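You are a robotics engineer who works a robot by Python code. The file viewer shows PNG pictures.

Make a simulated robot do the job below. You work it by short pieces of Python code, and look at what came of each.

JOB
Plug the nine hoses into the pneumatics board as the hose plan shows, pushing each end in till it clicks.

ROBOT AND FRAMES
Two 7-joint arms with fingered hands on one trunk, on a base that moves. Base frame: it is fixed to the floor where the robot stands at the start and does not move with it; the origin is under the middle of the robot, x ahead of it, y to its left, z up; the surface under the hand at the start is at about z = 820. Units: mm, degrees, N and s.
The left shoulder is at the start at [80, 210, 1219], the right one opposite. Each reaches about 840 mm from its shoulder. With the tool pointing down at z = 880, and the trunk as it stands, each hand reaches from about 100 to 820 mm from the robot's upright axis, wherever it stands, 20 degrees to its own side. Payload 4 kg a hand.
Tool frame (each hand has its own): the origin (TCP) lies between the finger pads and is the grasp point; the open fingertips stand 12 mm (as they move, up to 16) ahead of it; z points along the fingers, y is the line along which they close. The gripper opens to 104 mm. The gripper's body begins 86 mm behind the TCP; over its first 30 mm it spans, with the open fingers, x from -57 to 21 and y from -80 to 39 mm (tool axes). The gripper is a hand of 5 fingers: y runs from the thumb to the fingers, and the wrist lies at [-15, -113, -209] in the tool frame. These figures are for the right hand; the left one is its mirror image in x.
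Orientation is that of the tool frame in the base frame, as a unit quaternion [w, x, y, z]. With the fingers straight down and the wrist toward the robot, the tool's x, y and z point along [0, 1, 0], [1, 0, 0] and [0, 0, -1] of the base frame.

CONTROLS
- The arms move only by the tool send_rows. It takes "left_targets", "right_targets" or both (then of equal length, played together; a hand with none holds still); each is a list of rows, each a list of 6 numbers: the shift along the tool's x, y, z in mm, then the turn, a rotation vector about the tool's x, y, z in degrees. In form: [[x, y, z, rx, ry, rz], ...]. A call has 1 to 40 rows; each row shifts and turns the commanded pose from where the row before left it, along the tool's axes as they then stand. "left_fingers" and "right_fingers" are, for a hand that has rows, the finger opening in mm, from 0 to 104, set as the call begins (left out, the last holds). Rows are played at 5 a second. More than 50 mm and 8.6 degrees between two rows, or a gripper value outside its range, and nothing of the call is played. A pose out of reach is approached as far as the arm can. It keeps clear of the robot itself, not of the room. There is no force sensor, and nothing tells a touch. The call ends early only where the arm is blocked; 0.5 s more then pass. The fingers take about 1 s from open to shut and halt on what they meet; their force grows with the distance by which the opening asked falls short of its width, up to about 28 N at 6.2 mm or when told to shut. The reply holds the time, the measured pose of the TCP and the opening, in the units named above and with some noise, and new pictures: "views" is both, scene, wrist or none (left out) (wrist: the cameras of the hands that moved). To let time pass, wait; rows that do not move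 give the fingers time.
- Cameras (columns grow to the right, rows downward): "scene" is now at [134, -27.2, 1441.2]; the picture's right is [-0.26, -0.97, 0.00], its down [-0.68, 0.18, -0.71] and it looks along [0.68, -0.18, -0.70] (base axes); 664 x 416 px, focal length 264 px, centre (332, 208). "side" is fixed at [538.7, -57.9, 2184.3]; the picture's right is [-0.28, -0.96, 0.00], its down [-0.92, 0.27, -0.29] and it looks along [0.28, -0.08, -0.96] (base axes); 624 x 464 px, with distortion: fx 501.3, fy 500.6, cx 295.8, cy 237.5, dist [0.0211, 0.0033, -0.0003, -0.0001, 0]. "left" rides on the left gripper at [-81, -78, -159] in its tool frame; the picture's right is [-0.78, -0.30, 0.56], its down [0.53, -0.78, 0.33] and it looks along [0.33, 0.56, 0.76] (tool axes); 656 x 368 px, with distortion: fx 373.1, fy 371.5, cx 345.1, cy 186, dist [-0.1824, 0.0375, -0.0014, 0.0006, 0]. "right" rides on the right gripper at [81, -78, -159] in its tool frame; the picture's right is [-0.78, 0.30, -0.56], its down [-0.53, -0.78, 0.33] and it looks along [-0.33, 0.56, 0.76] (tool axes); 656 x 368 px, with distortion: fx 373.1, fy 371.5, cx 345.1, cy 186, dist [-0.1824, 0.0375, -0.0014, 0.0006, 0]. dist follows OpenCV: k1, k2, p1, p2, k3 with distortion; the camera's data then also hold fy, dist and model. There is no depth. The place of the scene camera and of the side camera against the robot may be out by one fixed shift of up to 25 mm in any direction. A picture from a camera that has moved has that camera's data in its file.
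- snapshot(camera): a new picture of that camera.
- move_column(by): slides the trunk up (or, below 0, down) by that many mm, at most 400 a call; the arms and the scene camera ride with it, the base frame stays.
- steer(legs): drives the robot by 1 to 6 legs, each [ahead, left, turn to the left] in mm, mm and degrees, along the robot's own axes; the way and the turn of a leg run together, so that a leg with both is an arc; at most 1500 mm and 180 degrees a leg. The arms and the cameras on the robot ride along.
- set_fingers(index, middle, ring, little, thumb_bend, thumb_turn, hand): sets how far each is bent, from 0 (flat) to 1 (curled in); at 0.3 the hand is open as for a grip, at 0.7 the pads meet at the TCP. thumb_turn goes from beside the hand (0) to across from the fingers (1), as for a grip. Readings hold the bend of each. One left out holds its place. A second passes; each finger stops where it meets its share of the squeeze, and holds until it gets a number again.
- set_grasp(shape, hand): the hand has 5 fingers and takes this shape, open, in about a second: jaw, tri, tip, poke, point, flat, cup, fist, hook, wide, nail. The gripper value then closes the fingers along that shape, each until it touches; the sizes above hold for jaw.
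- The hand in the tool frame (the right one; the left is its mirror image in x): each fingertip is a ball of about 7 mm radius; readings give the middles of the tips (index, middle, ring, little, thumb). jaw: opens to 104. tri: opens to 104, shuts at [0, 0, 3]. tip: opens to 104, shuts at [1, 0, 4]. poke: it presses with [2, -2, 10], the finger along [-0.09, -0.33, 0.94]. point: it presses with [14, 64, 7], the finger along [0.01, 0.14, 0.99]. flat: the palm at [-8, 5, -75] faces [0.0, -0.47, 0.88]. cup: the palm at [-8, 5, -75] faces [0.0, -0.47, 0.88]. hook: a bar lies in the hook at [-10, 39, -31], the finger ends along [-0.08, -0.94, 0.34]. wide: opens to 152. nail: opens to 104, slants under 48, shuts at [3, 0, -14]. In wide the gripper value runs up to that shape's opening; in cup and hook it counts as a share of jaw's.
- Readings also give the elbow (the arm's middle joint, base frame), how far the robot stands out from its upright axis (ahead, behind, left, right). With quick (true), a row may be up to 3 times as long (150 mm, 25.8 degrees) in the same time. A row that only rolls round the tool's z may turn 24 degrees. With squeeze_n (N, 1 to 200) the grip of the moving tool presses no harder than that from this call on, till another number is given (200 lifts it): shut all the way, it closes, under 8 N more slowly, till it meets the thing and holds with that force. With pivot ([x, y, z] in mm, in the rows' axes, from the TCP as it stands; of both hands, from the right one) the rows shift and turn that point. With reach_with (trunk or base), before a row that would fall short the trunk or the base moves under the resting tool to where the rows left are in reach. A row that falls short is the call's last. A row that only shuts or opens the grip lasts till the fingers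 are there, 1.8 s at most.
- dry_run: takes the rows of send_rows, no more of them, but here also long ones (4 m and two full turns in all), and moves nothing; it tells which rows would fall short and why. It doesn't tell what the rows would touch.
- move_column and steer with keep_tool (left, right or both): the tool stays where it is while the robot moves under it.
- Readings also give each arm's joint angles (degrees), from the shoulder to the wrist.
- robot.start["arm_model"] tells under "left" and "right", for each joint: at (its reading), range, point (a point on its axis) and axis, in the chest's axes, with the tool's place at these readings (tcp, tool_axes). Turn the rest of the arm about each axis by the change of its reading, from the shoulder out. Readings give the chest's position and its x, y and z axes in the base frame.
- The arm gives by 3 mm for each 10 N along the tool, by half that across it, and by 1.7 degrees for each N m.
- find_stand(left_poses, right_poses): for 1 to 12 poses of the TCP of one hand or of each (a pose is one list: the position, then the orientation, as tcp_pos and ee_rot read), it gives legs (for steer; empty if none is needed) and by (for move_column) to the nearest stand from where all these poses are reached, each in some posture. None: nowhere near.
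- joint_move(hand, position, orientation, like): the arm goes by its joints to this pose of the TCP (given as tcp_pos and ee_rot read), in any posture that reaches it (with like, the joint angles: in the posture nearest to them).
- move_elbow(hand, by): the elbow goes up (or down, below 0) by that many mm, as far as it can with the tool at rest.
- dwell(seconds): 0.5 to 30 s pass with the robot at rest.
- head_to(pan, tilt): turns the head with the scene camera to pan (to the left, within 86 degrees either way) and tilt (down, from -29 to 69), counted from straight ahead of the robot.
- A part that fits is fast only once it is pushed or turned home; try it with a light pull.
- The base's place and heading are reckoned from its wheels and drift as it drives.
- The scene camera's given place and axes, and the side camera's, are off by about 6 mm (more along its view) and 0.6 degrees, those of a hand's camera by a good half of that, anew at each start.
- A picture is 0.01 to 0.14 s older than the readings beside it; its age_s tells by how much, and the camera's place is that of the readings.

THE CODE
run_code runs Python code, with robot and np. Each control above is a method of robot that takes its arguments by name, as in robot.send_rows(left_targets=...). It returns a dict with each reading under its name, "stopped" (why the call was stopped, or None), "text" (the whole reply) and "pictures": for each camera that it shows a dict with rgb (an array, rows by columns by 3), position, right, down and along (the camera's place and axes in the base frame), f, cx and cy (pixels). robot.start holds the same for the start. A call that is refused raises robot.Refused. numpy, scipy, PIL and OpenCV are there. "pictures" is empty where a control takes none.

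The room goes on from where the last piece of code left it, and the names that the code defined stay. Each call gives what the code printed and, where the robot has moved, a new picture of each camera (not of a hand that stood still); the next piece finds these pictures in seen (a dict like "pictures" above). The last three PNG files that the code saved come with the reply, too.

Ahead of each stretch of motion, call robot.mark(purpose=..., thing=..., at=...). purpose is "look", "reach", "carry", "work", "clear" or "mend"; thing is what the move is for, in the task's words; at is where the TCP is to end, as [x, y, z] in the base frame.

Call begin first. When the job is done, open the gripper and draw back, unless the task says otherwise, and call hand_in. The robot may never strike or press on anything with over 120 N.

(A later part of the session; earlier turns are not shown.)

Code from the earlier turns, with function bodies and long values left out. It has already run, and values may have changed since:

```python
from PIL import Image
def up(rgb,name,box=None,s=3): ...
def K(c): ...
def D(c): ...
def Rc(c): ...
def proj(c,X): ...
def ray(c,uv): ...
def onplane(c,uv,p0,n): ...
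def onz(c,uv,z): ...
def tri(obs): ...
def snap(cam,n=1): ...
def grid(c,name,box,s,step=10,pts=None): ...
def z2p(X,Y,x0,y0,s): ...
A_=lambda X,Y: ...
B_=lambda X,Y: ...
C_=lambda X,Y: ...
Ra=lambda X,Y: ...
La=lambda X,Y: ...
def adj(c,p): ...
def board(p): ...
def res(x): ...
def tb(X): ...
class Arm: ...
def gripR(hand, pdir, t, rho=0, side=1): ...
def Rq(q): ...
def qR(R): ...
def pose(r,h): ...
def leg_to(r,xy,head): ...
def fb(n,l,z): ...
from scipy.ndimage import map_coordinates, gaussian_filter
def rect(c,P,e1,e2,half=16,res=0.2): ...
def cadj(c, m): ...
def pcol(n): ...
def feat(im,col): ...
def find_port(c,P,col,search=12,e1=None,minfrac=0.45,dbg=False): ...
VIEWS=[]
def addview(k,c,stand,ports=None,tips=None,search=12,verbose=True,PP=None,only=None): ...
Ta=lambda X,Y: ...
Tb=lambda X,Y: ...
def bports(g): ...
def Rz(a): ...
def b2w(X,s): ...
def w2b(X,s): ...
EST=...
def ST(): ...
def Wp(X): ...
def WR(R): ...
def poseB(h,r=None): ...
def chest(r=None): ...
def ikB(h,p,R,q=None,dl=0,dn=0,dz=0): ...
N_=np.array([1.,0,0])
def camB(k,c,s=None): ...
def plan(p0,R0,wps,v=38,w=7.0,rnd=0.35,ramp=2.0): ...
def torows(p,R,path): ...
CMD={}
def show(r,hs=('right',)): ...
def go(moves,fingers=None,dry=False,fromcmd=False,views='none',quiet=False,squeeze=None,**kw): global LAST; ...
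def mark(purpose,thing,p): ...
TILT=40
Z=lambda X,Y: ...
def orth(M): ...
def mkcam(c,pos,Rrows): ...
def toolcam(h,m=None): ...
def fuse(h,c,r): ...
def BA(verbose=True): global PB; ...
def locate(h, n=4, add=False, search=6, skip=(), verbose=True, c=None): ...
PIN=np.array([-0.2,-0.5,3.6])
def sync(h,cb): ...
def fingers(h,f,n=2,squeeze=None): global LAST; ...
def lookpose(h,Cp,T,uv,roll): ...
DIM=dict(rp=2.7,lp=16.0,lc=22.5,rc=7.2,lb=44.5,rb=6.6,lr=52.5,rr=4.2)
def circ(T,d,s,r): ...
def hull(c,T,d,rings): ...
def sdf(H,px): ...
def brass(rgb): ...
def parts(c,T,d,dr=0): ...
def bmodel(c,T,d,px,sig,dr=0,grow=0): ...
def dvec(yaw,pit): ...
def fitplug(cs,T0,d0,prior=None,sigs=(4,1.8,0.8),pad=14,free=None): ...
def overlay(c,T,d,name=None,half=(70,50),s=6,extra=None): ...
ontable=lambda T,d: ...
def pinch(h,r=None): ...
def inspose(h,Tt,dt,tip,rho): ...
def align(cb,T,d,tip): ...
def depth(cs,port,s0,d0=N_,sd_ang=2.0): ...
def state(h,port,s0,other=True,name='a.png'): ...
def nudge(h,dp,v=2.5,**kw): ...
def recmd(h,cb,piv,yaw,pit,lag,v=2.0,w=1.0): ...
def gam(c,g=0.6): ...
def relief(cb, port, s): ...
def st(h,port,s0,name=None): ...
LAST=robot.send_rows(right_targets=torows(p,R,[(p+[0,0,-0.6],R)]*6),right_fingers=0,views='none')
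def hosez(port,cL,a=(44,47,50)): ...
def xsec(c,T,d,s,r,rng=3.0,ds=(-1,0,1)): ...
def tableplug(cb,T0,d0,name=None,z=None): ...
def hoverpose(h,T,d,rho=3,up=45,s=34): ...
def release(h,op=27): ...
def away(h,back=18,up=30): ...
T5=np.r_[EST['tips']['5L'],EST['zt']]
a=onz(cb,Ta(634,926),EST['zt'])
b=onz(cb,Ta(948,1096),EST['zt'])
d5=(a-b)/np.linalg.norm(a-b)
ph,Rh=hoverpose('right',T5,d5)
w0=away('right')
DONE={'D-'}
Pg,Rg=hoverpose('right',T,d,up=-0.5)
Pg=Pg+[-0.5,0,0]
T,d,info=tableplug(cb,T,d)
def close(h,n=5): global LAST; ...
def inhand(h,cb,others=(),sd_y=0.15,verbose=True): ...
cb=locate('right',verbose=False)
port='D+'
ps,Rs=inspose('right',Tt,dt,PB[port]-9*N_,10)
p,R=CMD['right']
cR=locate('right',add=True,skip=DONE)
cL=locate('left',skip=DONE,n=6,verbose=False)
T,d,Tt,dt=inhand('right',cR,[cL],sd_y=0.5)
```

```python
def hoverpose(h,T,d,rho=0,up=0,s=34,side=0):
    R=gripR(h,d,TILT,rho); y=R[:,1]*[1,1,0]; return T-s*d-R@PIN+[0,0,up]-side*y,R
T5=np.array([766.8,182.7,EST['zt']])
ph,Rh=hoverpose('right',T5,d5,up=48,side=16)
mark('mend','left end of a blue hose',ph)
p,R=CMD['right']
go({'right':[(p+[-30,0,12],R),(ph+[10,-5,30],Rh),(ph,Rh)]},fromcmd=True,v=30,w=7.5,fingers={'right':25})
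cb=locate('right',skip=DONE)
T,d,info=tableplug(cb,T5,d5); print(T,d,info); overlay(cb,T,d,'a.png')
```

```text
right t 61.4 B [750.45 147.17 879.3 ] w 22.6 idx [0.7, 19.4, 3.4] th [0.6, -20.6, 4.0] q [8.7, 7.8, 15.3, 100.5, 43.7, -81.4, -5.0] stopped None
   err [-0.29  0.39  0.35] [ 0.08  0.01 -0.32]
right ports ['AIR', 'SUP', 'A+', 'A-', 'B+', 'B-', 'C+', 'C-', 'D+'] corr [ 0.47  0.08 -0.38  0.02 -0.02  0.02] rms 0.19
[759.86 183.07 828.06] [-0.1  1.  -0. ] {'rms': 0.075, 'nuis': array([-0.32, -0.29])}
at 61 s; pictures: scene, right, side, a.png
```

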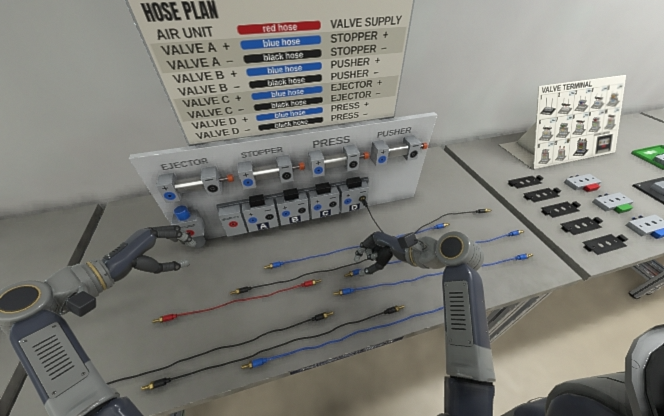

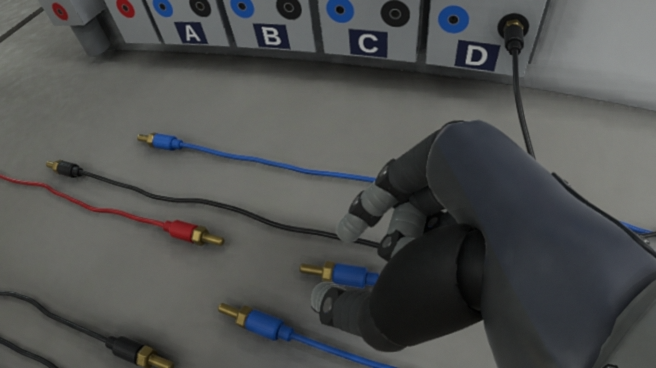

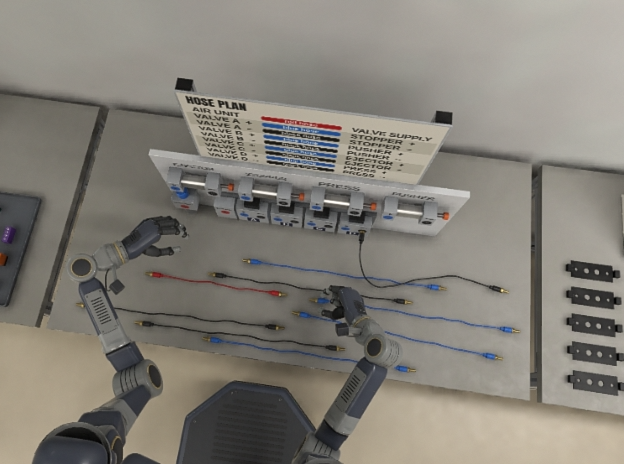

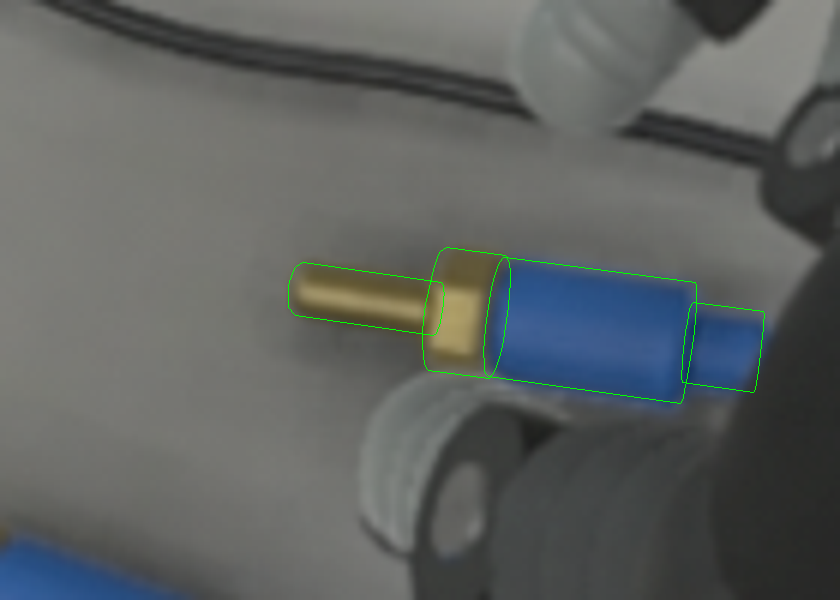

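```python
def close(h,n=5,sq=None):
    global LAST
    a={h+'_targets':[[0.]*6]*n,h+'_fingers':0}
    if sq: a['squeeze_n']=sq
    LAST=robot.send_rows(views='none',**a)
    f=LAST[h+'_fingertips']; print('closed w',LAST[h+'_gripper_width'],f[0],f[4],'gap',round(pinch(h)[2],1),'t',LAST['t'])
Pg,Rg=hoverpose('right',T,d,up=-1.0,s=33.5)
sync('right',cb); mark('reach','left end of a blue hose',Pg)
go({'right':[(Pg+[0,0,14],Rg),(Pg,Rg)]},fromcmd=True,v=16)
cb0=locate('right',verbose=False); T0,d0,info=tableplug(cb0,T,d); print('pinch-axis',cb0['p']+cb0['R']@pinch('right')[0]-(T0-33.5*d0))
close('right',5,8)
cb=locate('right',verbose=False); T,d,Tt,dt=inhand('right',cb); print(T,d)
Image.fromarray(np.hstack([overlay(cb0,T0,d0),overlay(cb,T,d)])).save('a.png')
```

```text
right t 62.9 B [765.51 146.6  831.3 ] w 22.7 idx [2.1, 19.5, 5.2] th [1.0, -19.9, 2.6] q [9.7, 11.8, 15.0, 86.8, 46.0, -80.0, -17.2] stopped None
   err [ 1.63 -1.04  1.32] [-0.26 -0.01 -0.07]
pinch-axis [1.71 1.71 1.8 ]
closed w 11.4 [1.0, 10.5, 4.3] [1.8, -13.1, 2.3] gap 23.7 t 64.4
  inhand tip [24.56  0.34 24.96] tilt 42.0 yaw 2.7 s 31.7 e 0.56 y 0.0 w 23.7 2 {'rms': 0.095, 'nuis': array([-0.17, -0.15])}
[761.04 181.61 827.74] [-0.05  1.   -0.04]
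at 64 s; pictures: scene, right, side, a.png
```

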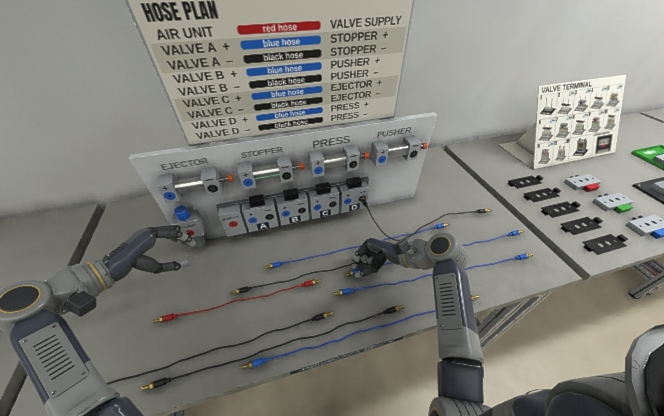

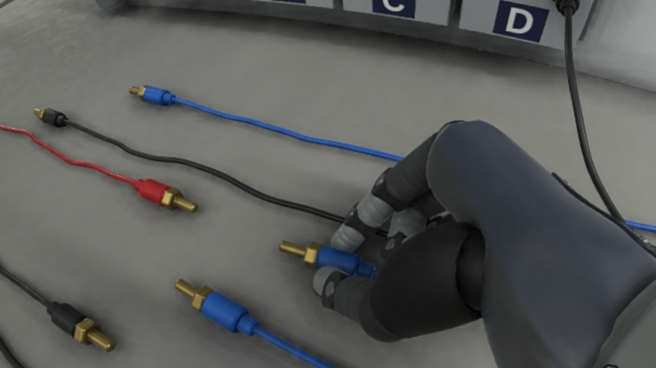

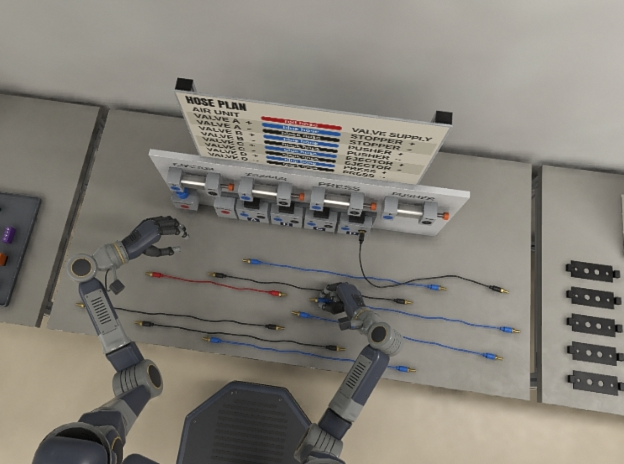

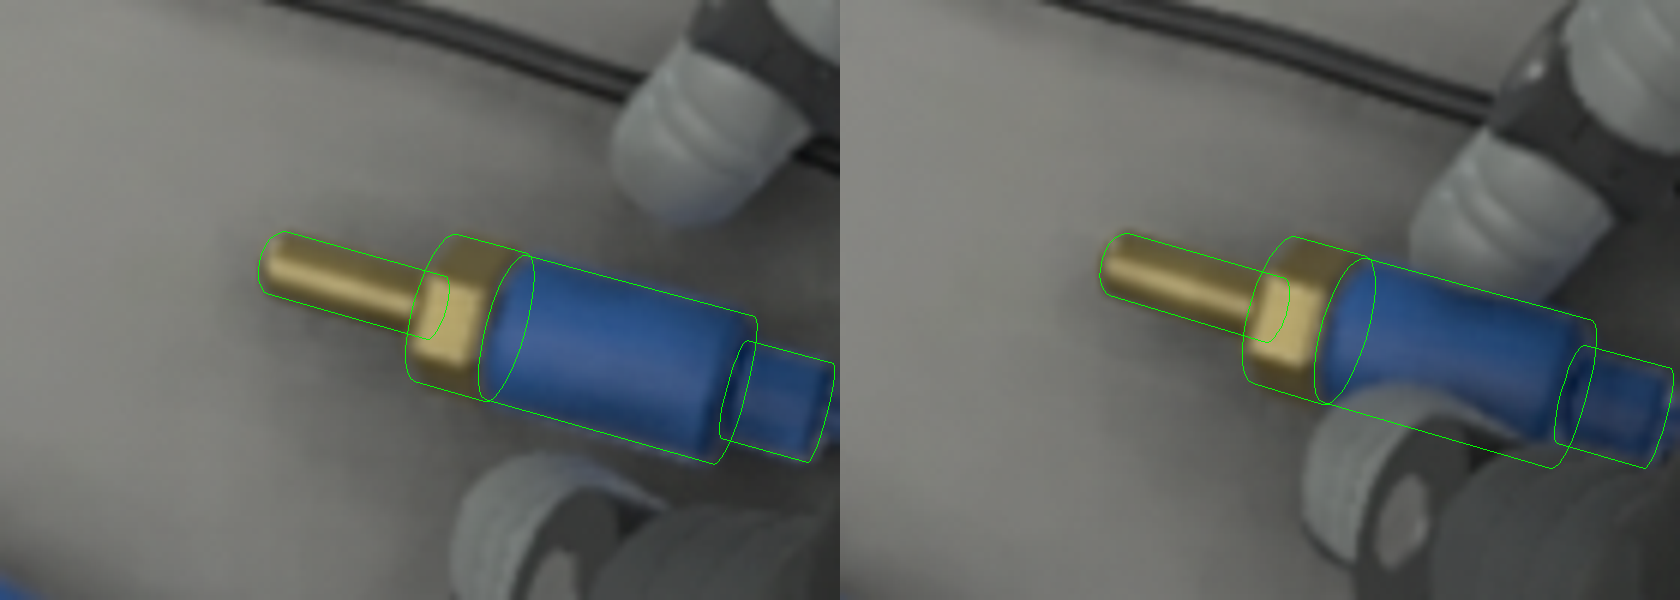

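```python
def inhand(h,cb,others=(),sd_y=0.15,verbose=True,sd_p=0.01,tilt=None):
    m,a,w=pinch(h); R,p=cb['R'],cb['p']; M=p+R@m; A=R@a; sg=1 if h=='right' else -1; tl=np.radians(TILT if tilt is None else tilt)
    d0=R@np.array([sg*np.cos(tl),0,np.sin(tl)]); T0=M+34*d0; U=np.cross(d0,R[:,1])
    def prior0(T,d):
        return np.array([(T-33*d-M)@A/sd_y,d@A/0.04,(T-33*d-M)@U/1.0,d@U/0.01])
    T,d,info=fitplug([cb],T0,d0,prior0)
    pts=[]
    for s in (46,48.5):
        o,e,q=xsec(cb,T,d,s,DIM['rr']); 
        if q>0.4: pts.append((s,T-s*d+o*e,e,0.03))
    for c in others:
        for s,r in ((55,1.7),(58,1.7)):
            o,e,q=xsec(c,T,d,s,r,rng=4)
            if q>0.4: pts.append((s,T-s*d+o*e,e,0.15))
    def prior(T,d):
        r=[(T-33*d-M)@A/sd_y,d@U/sd_p*3]
        return np.array(r+[(T-s*d-X)@e/sd for s,X,e,sd in pts])
    T,d,info=fitplug([cb]+list(others),T,d,prior,sigs=(1.5,0.8))
    Tt,dt=R.T@(T-p),R.T@d
    if verbose: print('  inhand tip',Tt,'tilt',round(np.degrees(np.arctan2(dt[2],sg*dt[0])),1),'yaw',round(np.degrees(np.arcsin(dt[1])),1),'s',round((T-M)@d,1),'e',round(sg*(T-M)@np.cross(d,A),2),'y',round((T-33*d-M)@A,2),'w',round(w,1),len(pts),info)
    if info['rms']>0.16: raise RuntimeError('plug not seen in hand')
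    return T,d,Tt,dt
T,d,Tt,dt=inhand('right',cb); print(T,d)
ps,Rs=inspose('right',Tt,dt,PB[port]-9*N_,10)
p,R=CMD['right']; mark('carry','blue hose end to VALVE D +',ps)
go({'right':[(p+[2,0,30],R),(ps+[-35,12,4],Rs),(ps,Rs)]},fromcmd=True,v=26,w=7,ramp=3)
cR=locate('right',skip=DONE); cL=locate('left',skip=DONE,n=6,verbose=False)
T,d,Tt,dt=inhand('right',cR); print('mono',T-PB[port],d)
T,d,Tt,dt=inhand('right',cR,[cL],sd_y=0.5,sd_p=0.1); print('stereo',T-PB[port],d)
Image.fromarray(np.hstack([overlay(cR,T,d,extra=[PB[port]]),overlay(cL,T,d,half=(30,25),s=12,extra=[PB[port]])])).save('a.png')
```

```text
inhand tip [25.14 -0.03 24.27] tilt 40.3 yaw 2.1 s 31.7 e 0.61 y 0.09 w 23.7 2 {'rms': 0.09, 'nuis': array([-0.07, -0.29])}
[760.68 181.58 828.64] [-0.06  1.   -0.01]
right t 68.9 B [908.28 111.35 906.3 ] w 7.3 idx [0.4, 11.5, 4.3] th [1.0, -13.3, 3.3] q [-15.4, 30.3, 7.0, 80.6, -37.4, -79.0, 110.3] stopped None
   err [ 0.16 -0.13 -0.68] [-0.32  0.13  0.09]
right ports ['P-', 'C-', 'D+'] corr [-0.07  0.08 -0.57  0.01  0.07 -0.06] rms 0.26
  inhand tip [24.15 -1.82 25.87] tilt 40.2 yaw -1.5 s 32.2 e 1.71 y 0.03 w 24.8 2 {'rms': 0.068, 'nuis': array([ 0.03, -0.28])}
mono [-8.42  2.77 -1.17] [1.   0.06 0.01]
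  inhand tip [24.2  -1.6  26.56] tilt 38.2 yaw -2.4 s 32.6 e 3.31 y 0.81 w 24.8 4 {'rms': 0.091, 'nuis': array([ 0.13, -0.34, -0.06, -0.63])}
stereo [-7.92  2.66 -1.69] [1.   0.07 0.05]
at 69 s; pictures: scene, right, side, a.png
```

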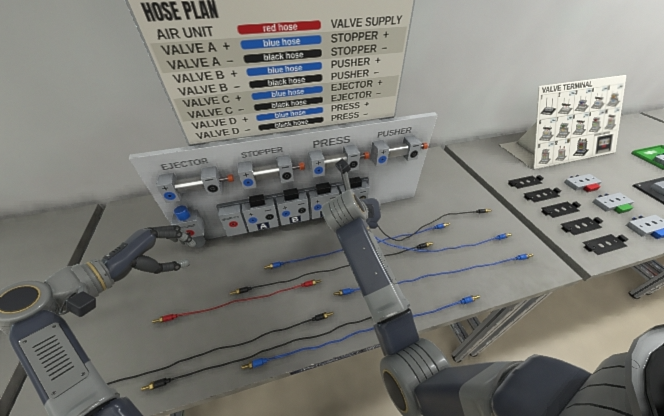

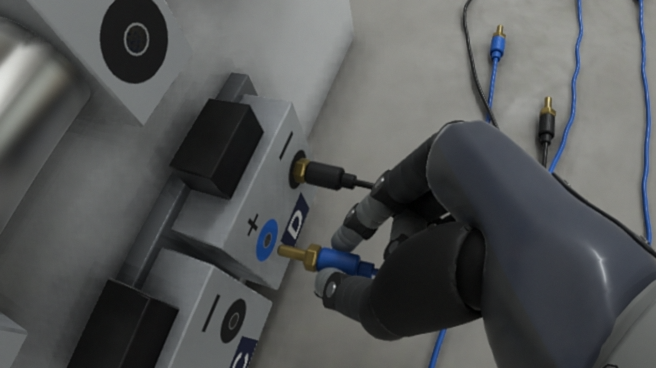

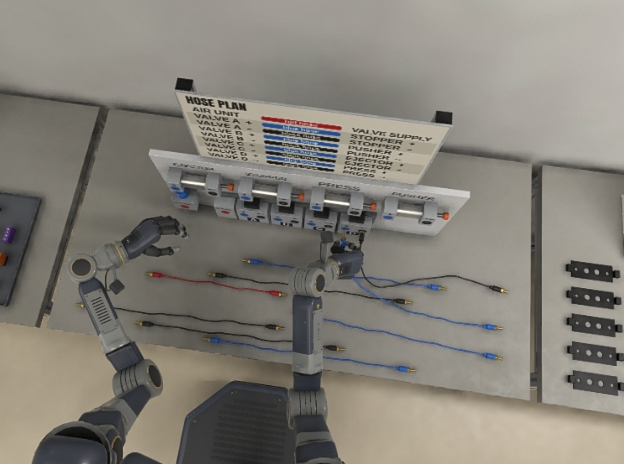

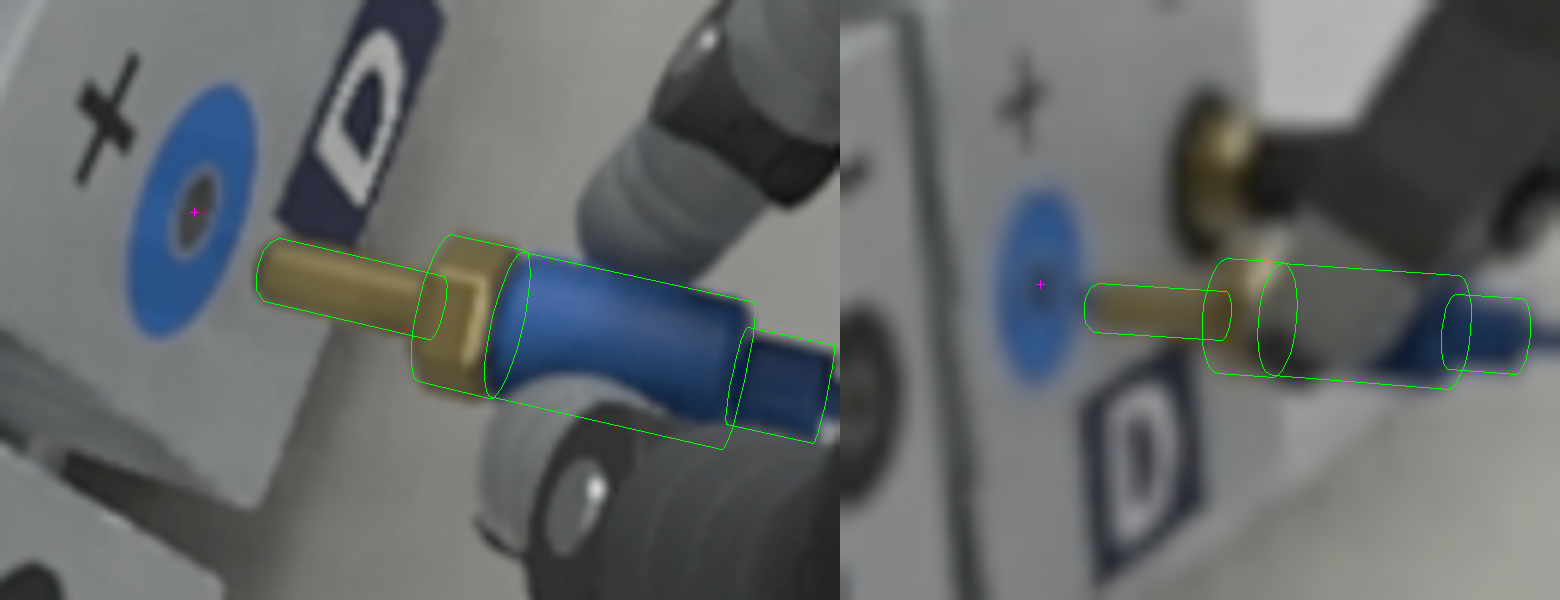

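```python
def meas(h,port,stereo=True,name='a.png',verbose=False):
    o='left' if h=='right' else 'right'
    cb=locate(h,skip=DONE,verbose=verbose)
    T,d,Tt,dt=inhand(h,cb,verbose=False); print('mono  ',T-PB[port],np.degrees(d[1:]).round(1))
    ims=[]
    if stereo:
        co=locate(o,skip=DONE,n=6,verbose=verbose)
        T,d,Tt,dt=inhand(h,cb,[co],sd_y=0.5,sd_p=0.1); print('stereo',T-PB[port],np.degrees(d[1:]).round(1))
        ims=[overlay(co,T,d,half=(30,25),s=12,extra=[PB[port]])]
    if name: Image.fromarray(np.hstack([overlay(cb,T,d,extra=[PB[port]])]+ims)).save(name)
    return cb,T,d
p2,R2=align(cR,T,d,PB[port]-2.5*N_)
sync('right',cR); mark('work','push blue hose end into VALVE D +',p2+19*N_)
go({'right':[(p2,R2)]},fromcmd=True,v=4,w=2.5,quiet=True)
cR,T,d=meas('right',port)
```

```text
mono   [-3.34 -0.34 -0.28] [-0.6 -2.1]
  inhand tip [23.9  -1.36 26.91] tilt 38.7 yaw -2.1 s 32.6 e 3.48 y 0.88 w 24.8 4 {'rms': 0.103, 'nuis': array([ 0.21, -0.44, -0.11, -1.35])}
stereo [-2.85 -0.54 -1.06] [-0.2 -0.4]
at 70 s; pictures: scene, right, side, a.png
```

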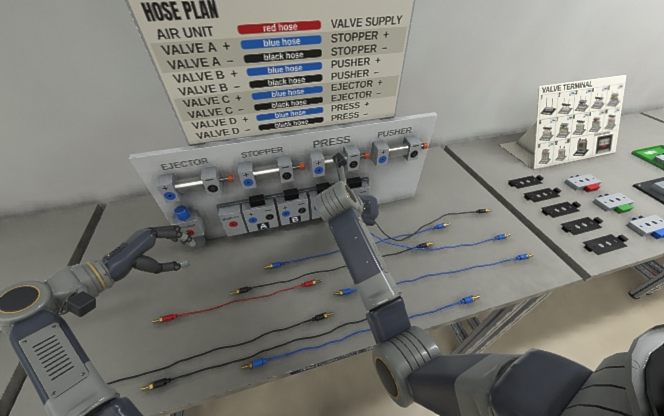

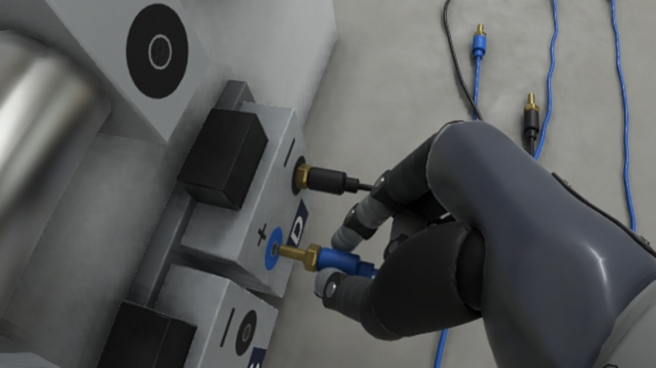

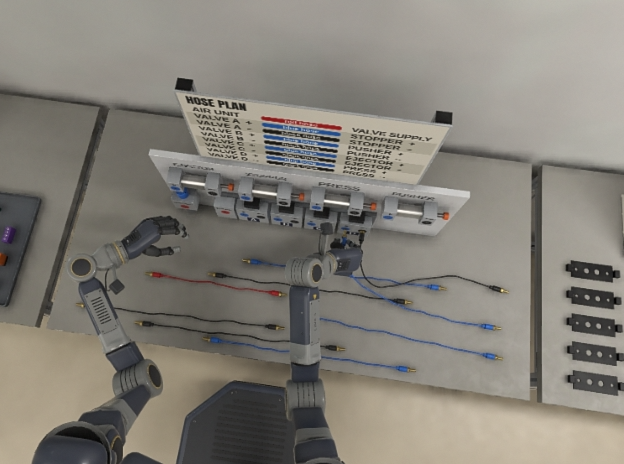

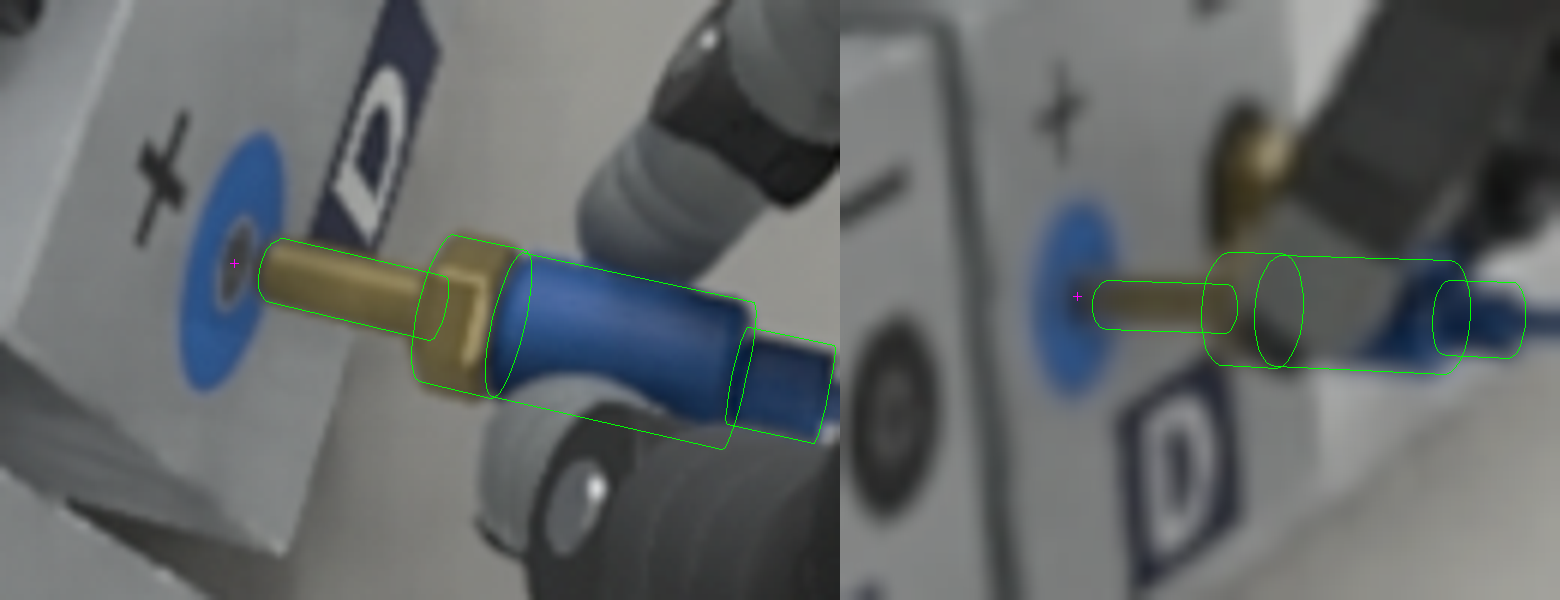

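```python
e=T-PB[port]; sync('right',cR); p0,R0=CMD['right']
pa=p0+[1.0,-e[1],-e[2]]; pb=pa+[5-e[0]-1,0,0]
go({'right':[(pa,R0),(pb,R0)]},fromcmd=True,v=2.5,rnd=0.0,ramp=1,quiet=True)
s,cb=st('right',port,5)
nudge('right',[2.5,0,0],v=2.5,quiet=True); s,cb=st('right',port,s+2,'a.png')
cL=locate('left',skip=DONE,n=6,verbose=False); print(hosez(port,cL,(50,53,56)))
```

```text
depth 3.71 relief l (-0.8, 8.2) lag [-0.86 -0.76  0.03] rot [0.08 0.01 0.03] pinch [-28.39  -0.52   3.85] idx [0.4, 11.5, 4.3] th [1.0, -13.3, 3.3] t 71.2
depth 5.49 relief l (-0.75, 8.6) lag [-0.69 -0.06  0.3 ] rot [0.1  0.01 0.04] pinch [-25.78  -0.61   4.28] idx [0.7, 11.8, 4.3] th [1.0, -12.1, 2.8] t 72.0
[2.6 2.7 2.6]
at 72 s; pictures: scene, right, side, a.png
```

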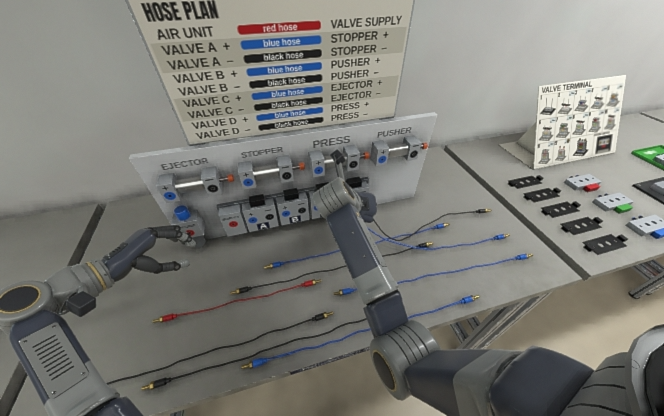

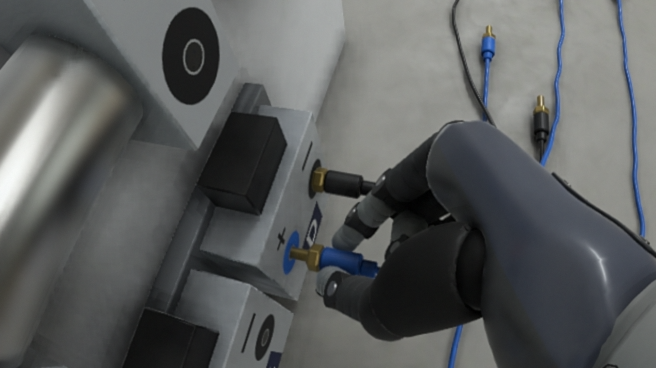

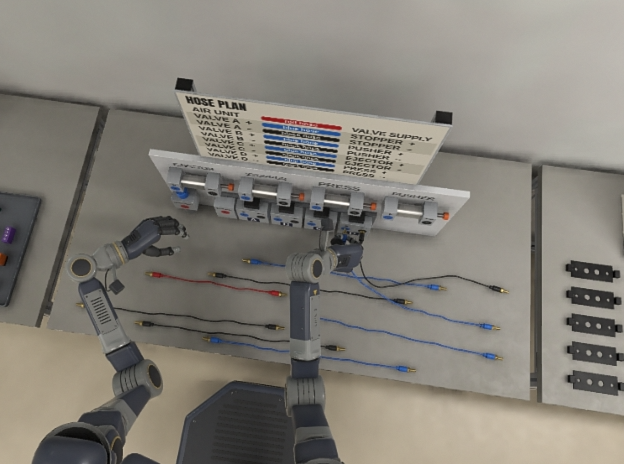

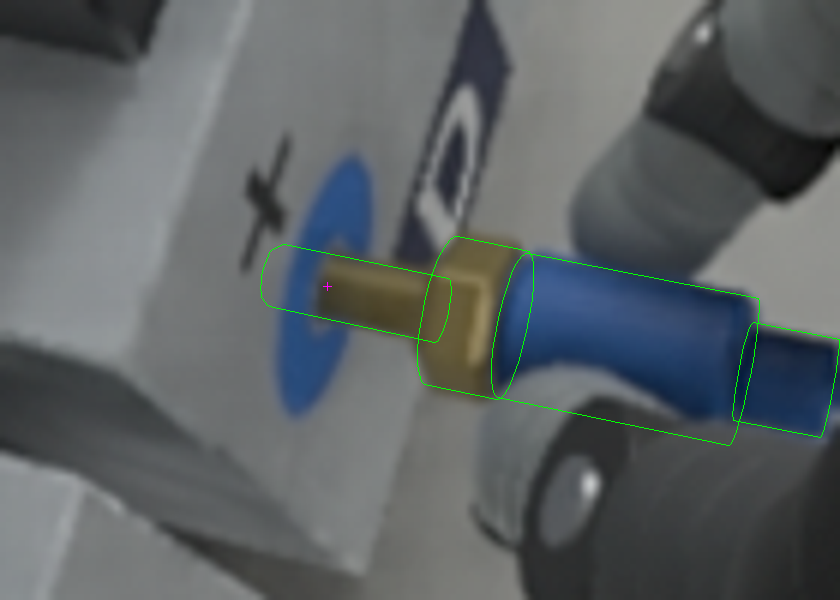

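```python
nudge('right',[2.5,0.3,-1.5],v=2.5,quiet=True); s,cb=st('right',port,s+2,'a.png')
cL=locate('left',skip=DONE,n=6,verbose=False); print(hosez(port,cL,(48,51,54)))
grid(gam(cL,0.7),'c.png',(510,85,580,135),14,pts=proj(cL,[PB[port]+[-k,0,0] for k in (0,10,20,30,40,50)]))
```

```text
depth 8.57 relief l (-0.05, 7.8) lag [-0.1  -0.25  0.54] rot [ 0.07 -0.03  0.05] pinch [-23.01  -0.23   2.99] idx [0.1, 11.3, 4.0] th [1.0, -12.1, 2.8] t 72.8
[ 0.6  0.4 -0.1]
at 73 s; pictures: scene, side, a.png, c.png
```

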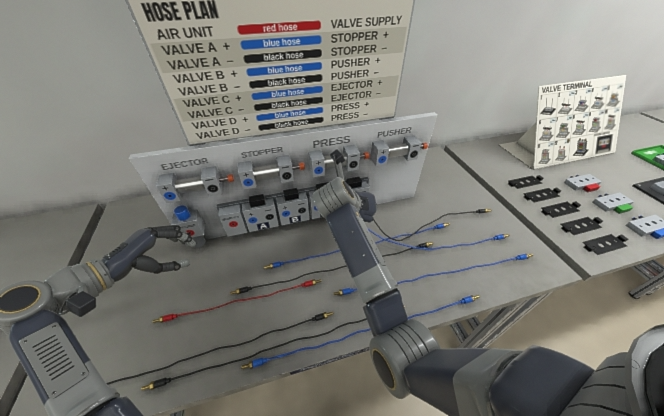

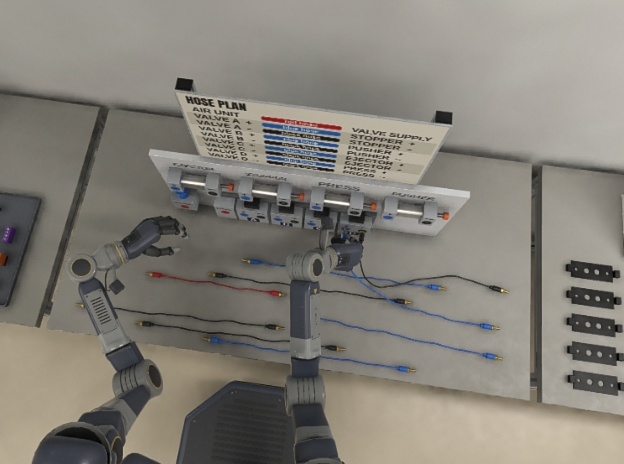

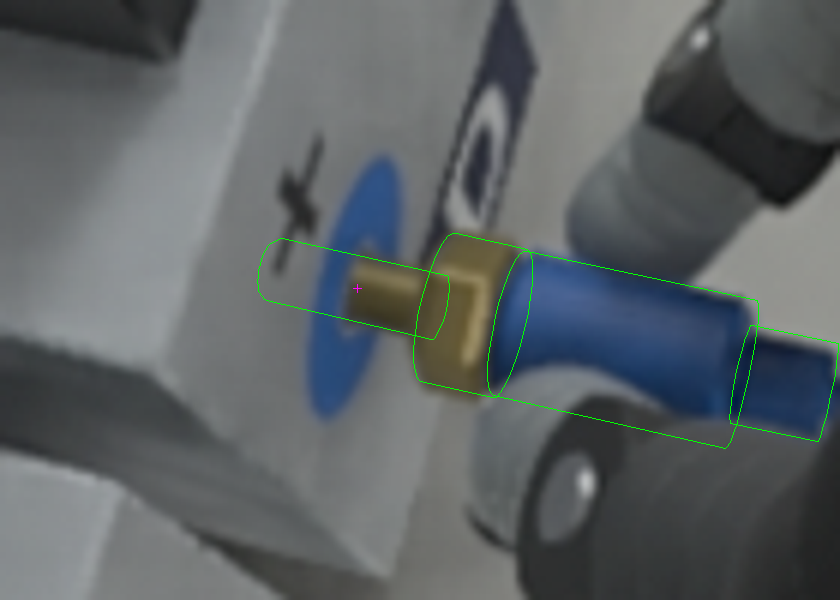

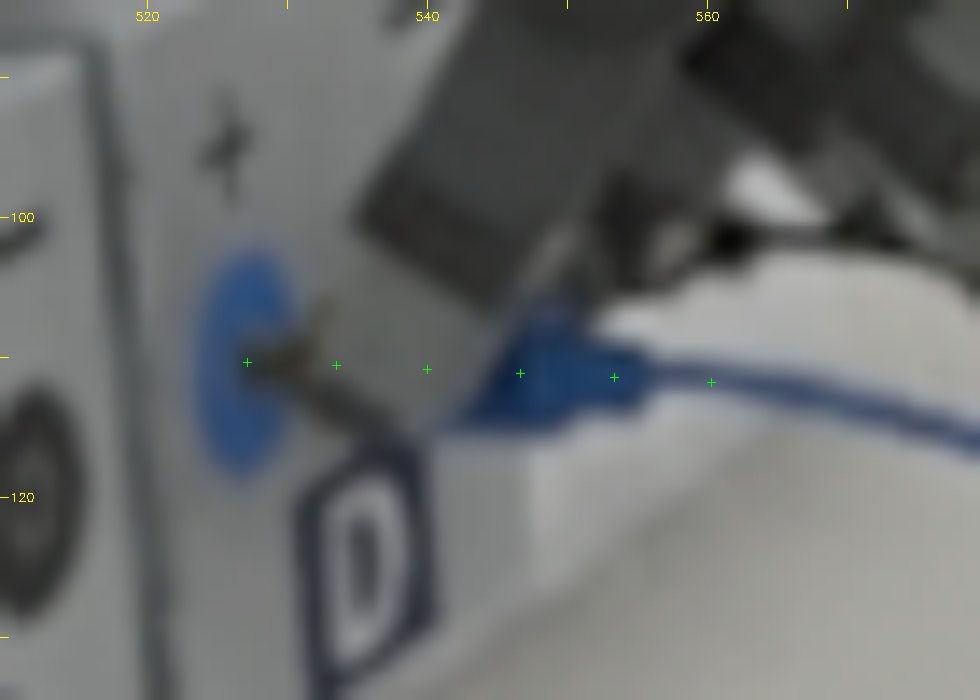

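```python
for k in range(3):
    nudge('right',[3,0,-0.15],v=3,quiet=True); s0=s; s,cb=st('right',port,min(s+2.5,15.5),'a.png')
    cL=locate('left',skip=DONE,n=4,verbose=False); print(hosez(port,cL,(56-s,59-s,62-s)))
    if s-s0<1.5: break
```

```text
depth 9.83 relief l (-0.1, 8.2) lag [-1.43 -0.4   0.31] rot [ 0.08 -0.04  0.01] pinch [-21.34  -0.37   2.62] idx [0.1, 11.3, 4.0] th [1.0, -12.1, 2.8] t 73.7
[-0.1 -0.  -0.1]
at 74 s; pictures: scene, side, a.png
```

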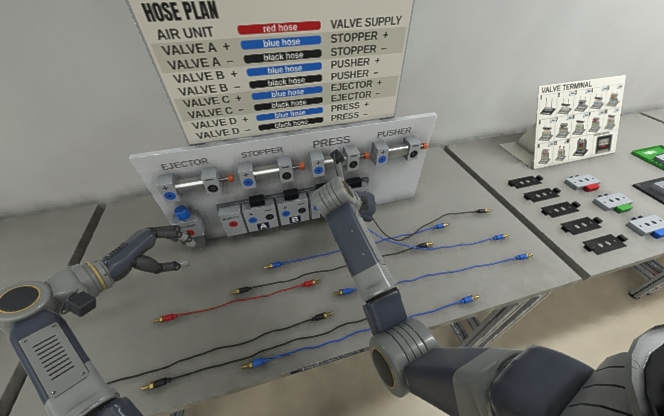

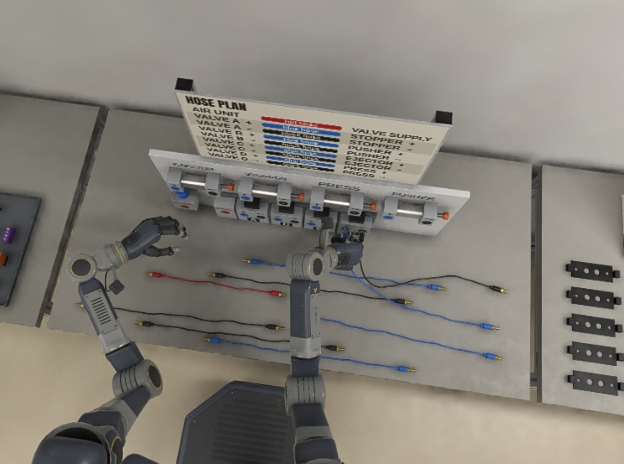

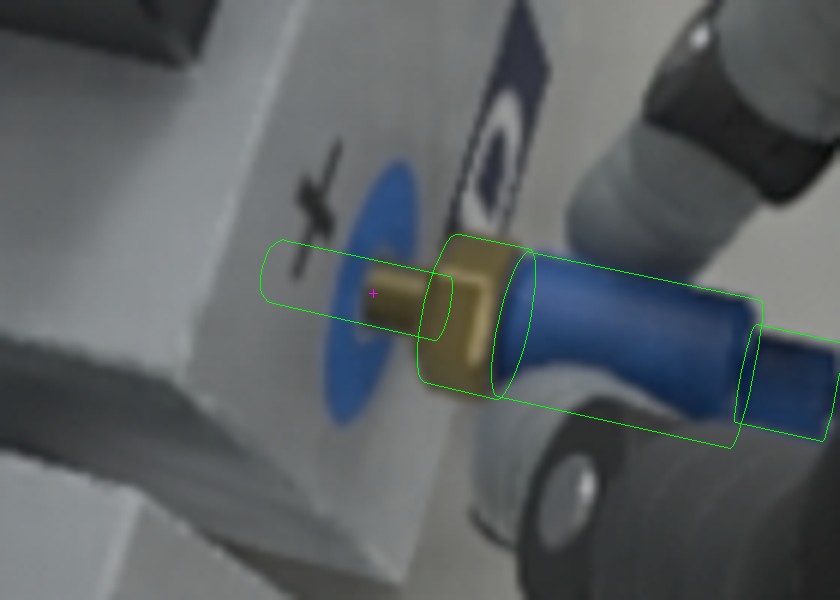

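```python
nudge('right',[2.2,0.2,-0.2],v=3,quiet=True); s,cb=st('right',port,s+1,'a.png')
cL=locate('left',skip=DONE,n=4,verbose=False); print(hosez(port,cL,(56-s,59-s,62-s)))
```

```text
depth 10.44 relief l (0.05, 8.5) lag [-2.56 -0.32  0.45] rot [ 0.09  0.05 -0.01] pinch [-20.12  -0.12   2.93] idx [0.1, 11.3, 4.0] th [1.7, -12.2, 2.4] t 74.3
[-0.  -0.  -0.1]
at 74 s; pictures: scene, side, a.png
```

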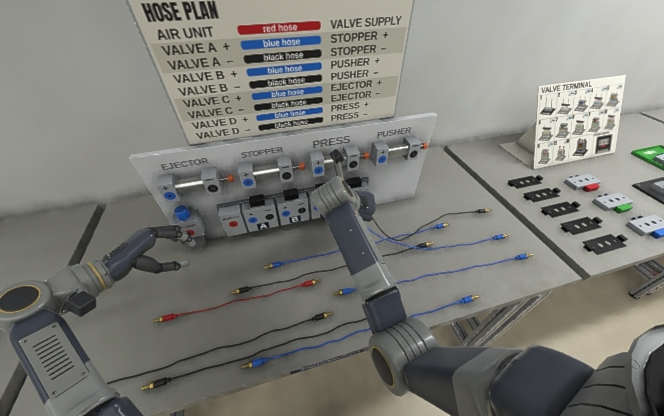

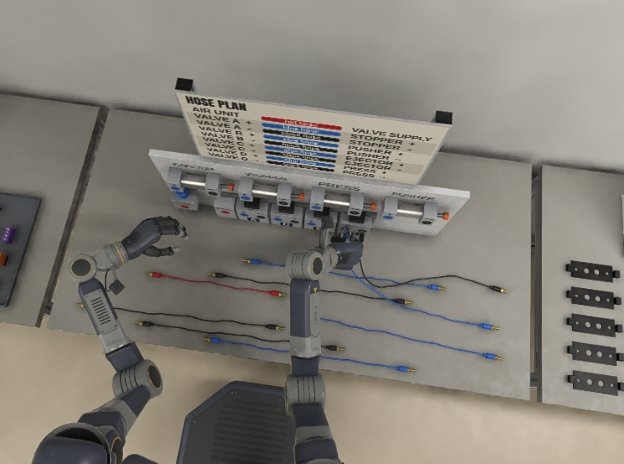

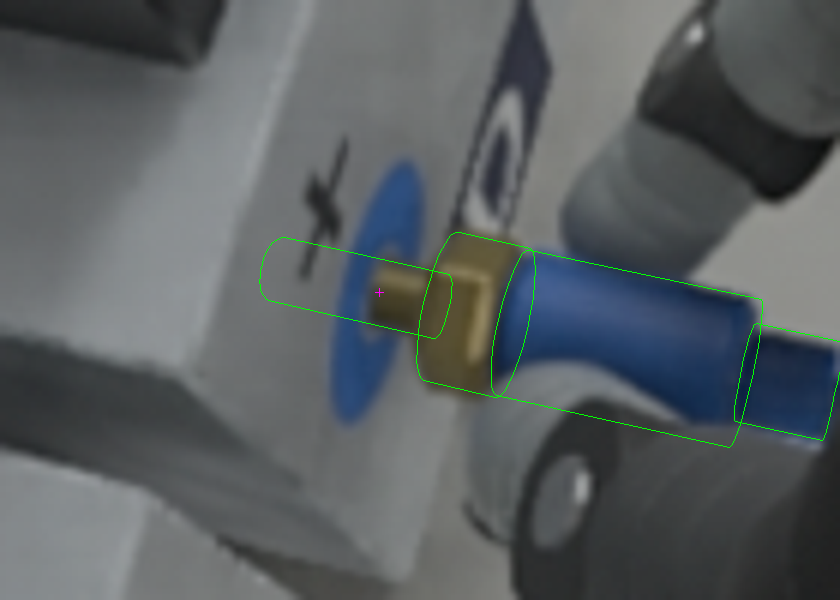

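```python
nudge('right',[2.5,0.2,-0.3],v=2,quiet=True,fingers={'right':0},squeeze=16); s,cb=st('right',port,s+1,'a.png')
cL=locate('left',skip=DONE,n=4,verbose=False); print(hosez(port,cL,(56-s,59-s,62-s)))
```

```text
depth 12.85 relief l (-1.6, 8.6) lag [-3.84 -0.65 -0.31] rot [ 0.1   0.2  -0.11] pinch [-18.89  -1.     1.77] idx [0.1, 11.3, 4.0] th [1.8, -10.7, 2.4] t 75.1
[0.6 0.6 0.3]
at 75 s; pictures: scene, side, a.png
```

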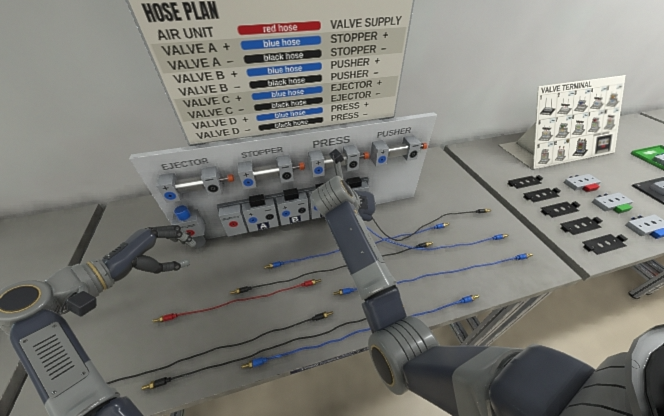

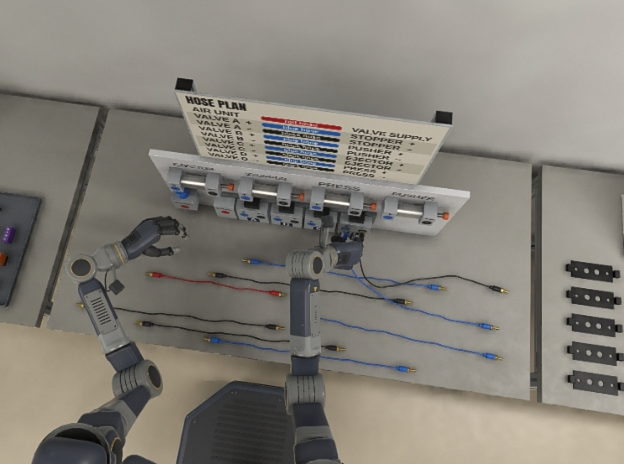

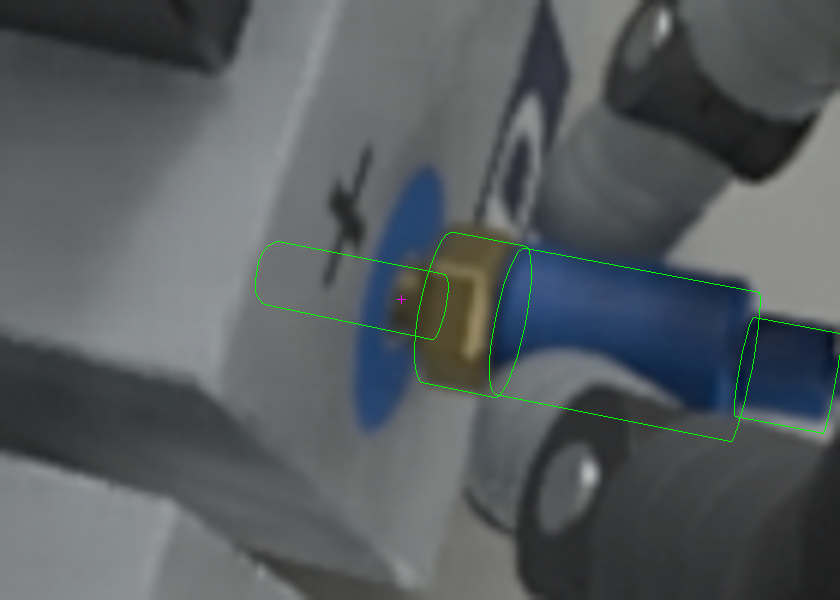

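```python
nudge('right',[4.5,0.9,0],v=2.5,quiet=True); s,cb=st('right',port,15,'a.png')
```

```text
depth 16.36 relief l (-1.05, 8.5) lag [-0.53 -2.31  5.01] rot [-0.03 -0.55 -0.07] pinch [-9.87 -1.97  9.88] idx [3.5, 6.1, 2.4] th [3.7, -6.1, 1.2] t 76.4
at 76 s; pictures: scene, right, side, a.png
```

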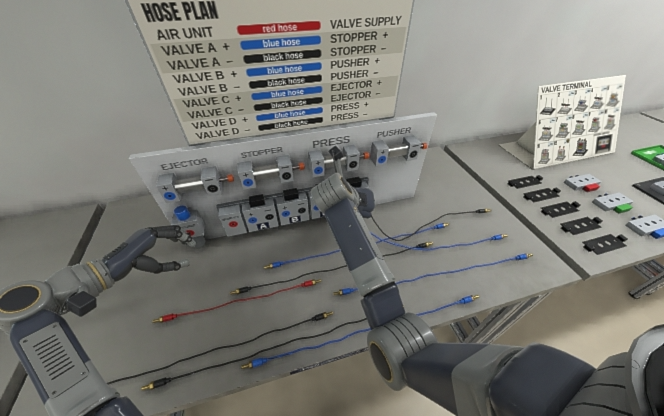

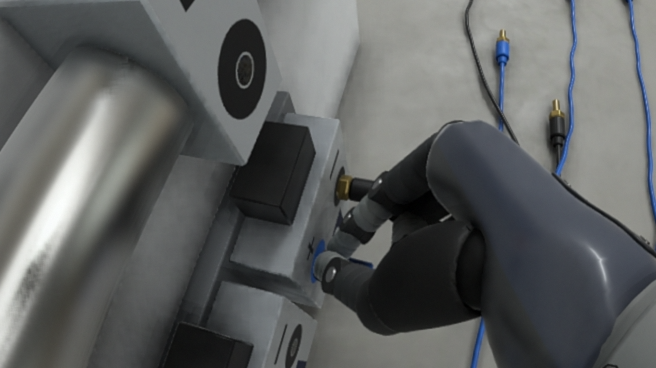

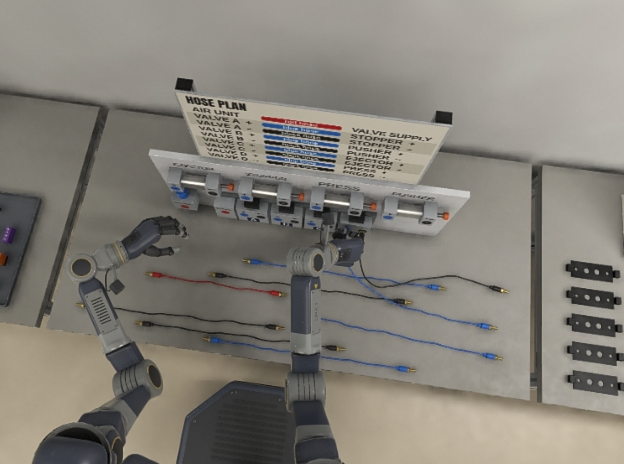

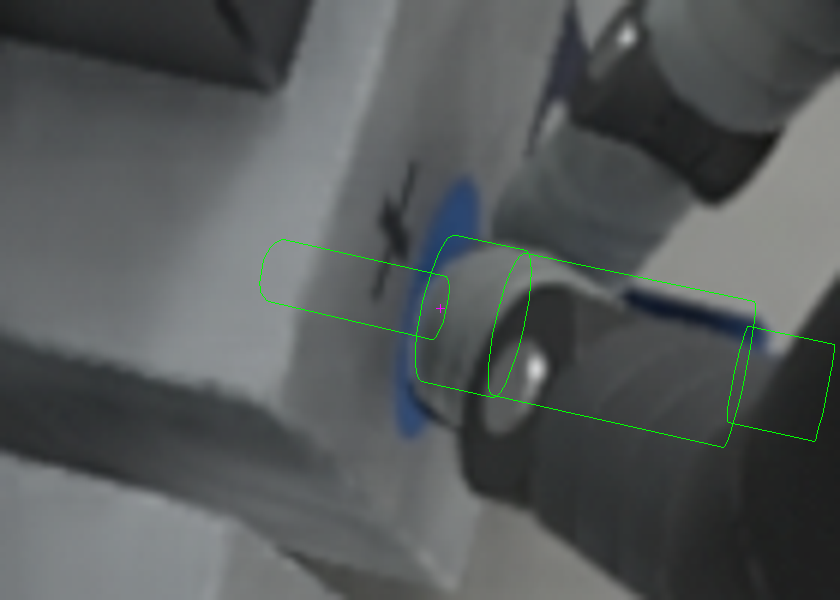

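```python
mark('mend','blue hose end in VALVE D +',CMD['right'][0]+[-6,0,-3])
fingers('right',20,2)
nudge('right',[-7.5,-0.3,-3.6],v=4,quiet=True); s,cb=st('right',port,13,'a.png')
```

```text
right t 77.6 B [938.44 115.07 909.2 ] w 17.9 idx [-0.4, 17.4, 3.6] th [0.0, -19.5, 4.0] q [-15.3, 39.1, 7.2, 68.7, -40.2, -80.9, 114.2] stopped None
   err [-0.26  1.3   0.14] [ 0.12 -0.03  0.12]
depth 14.29 relief l (0.4, 8.6) lag [ 1.77 -0.21 -0.93] rot [ 0.13 -0.05  0.1 ] pinch [-16.87   1.15  -3.08] idx [-0.4, 17.4, 3.6] th [0.3, -18.7, 3.3] t 78.9
at 79 s; pictures: scene, right, side, a.png
```

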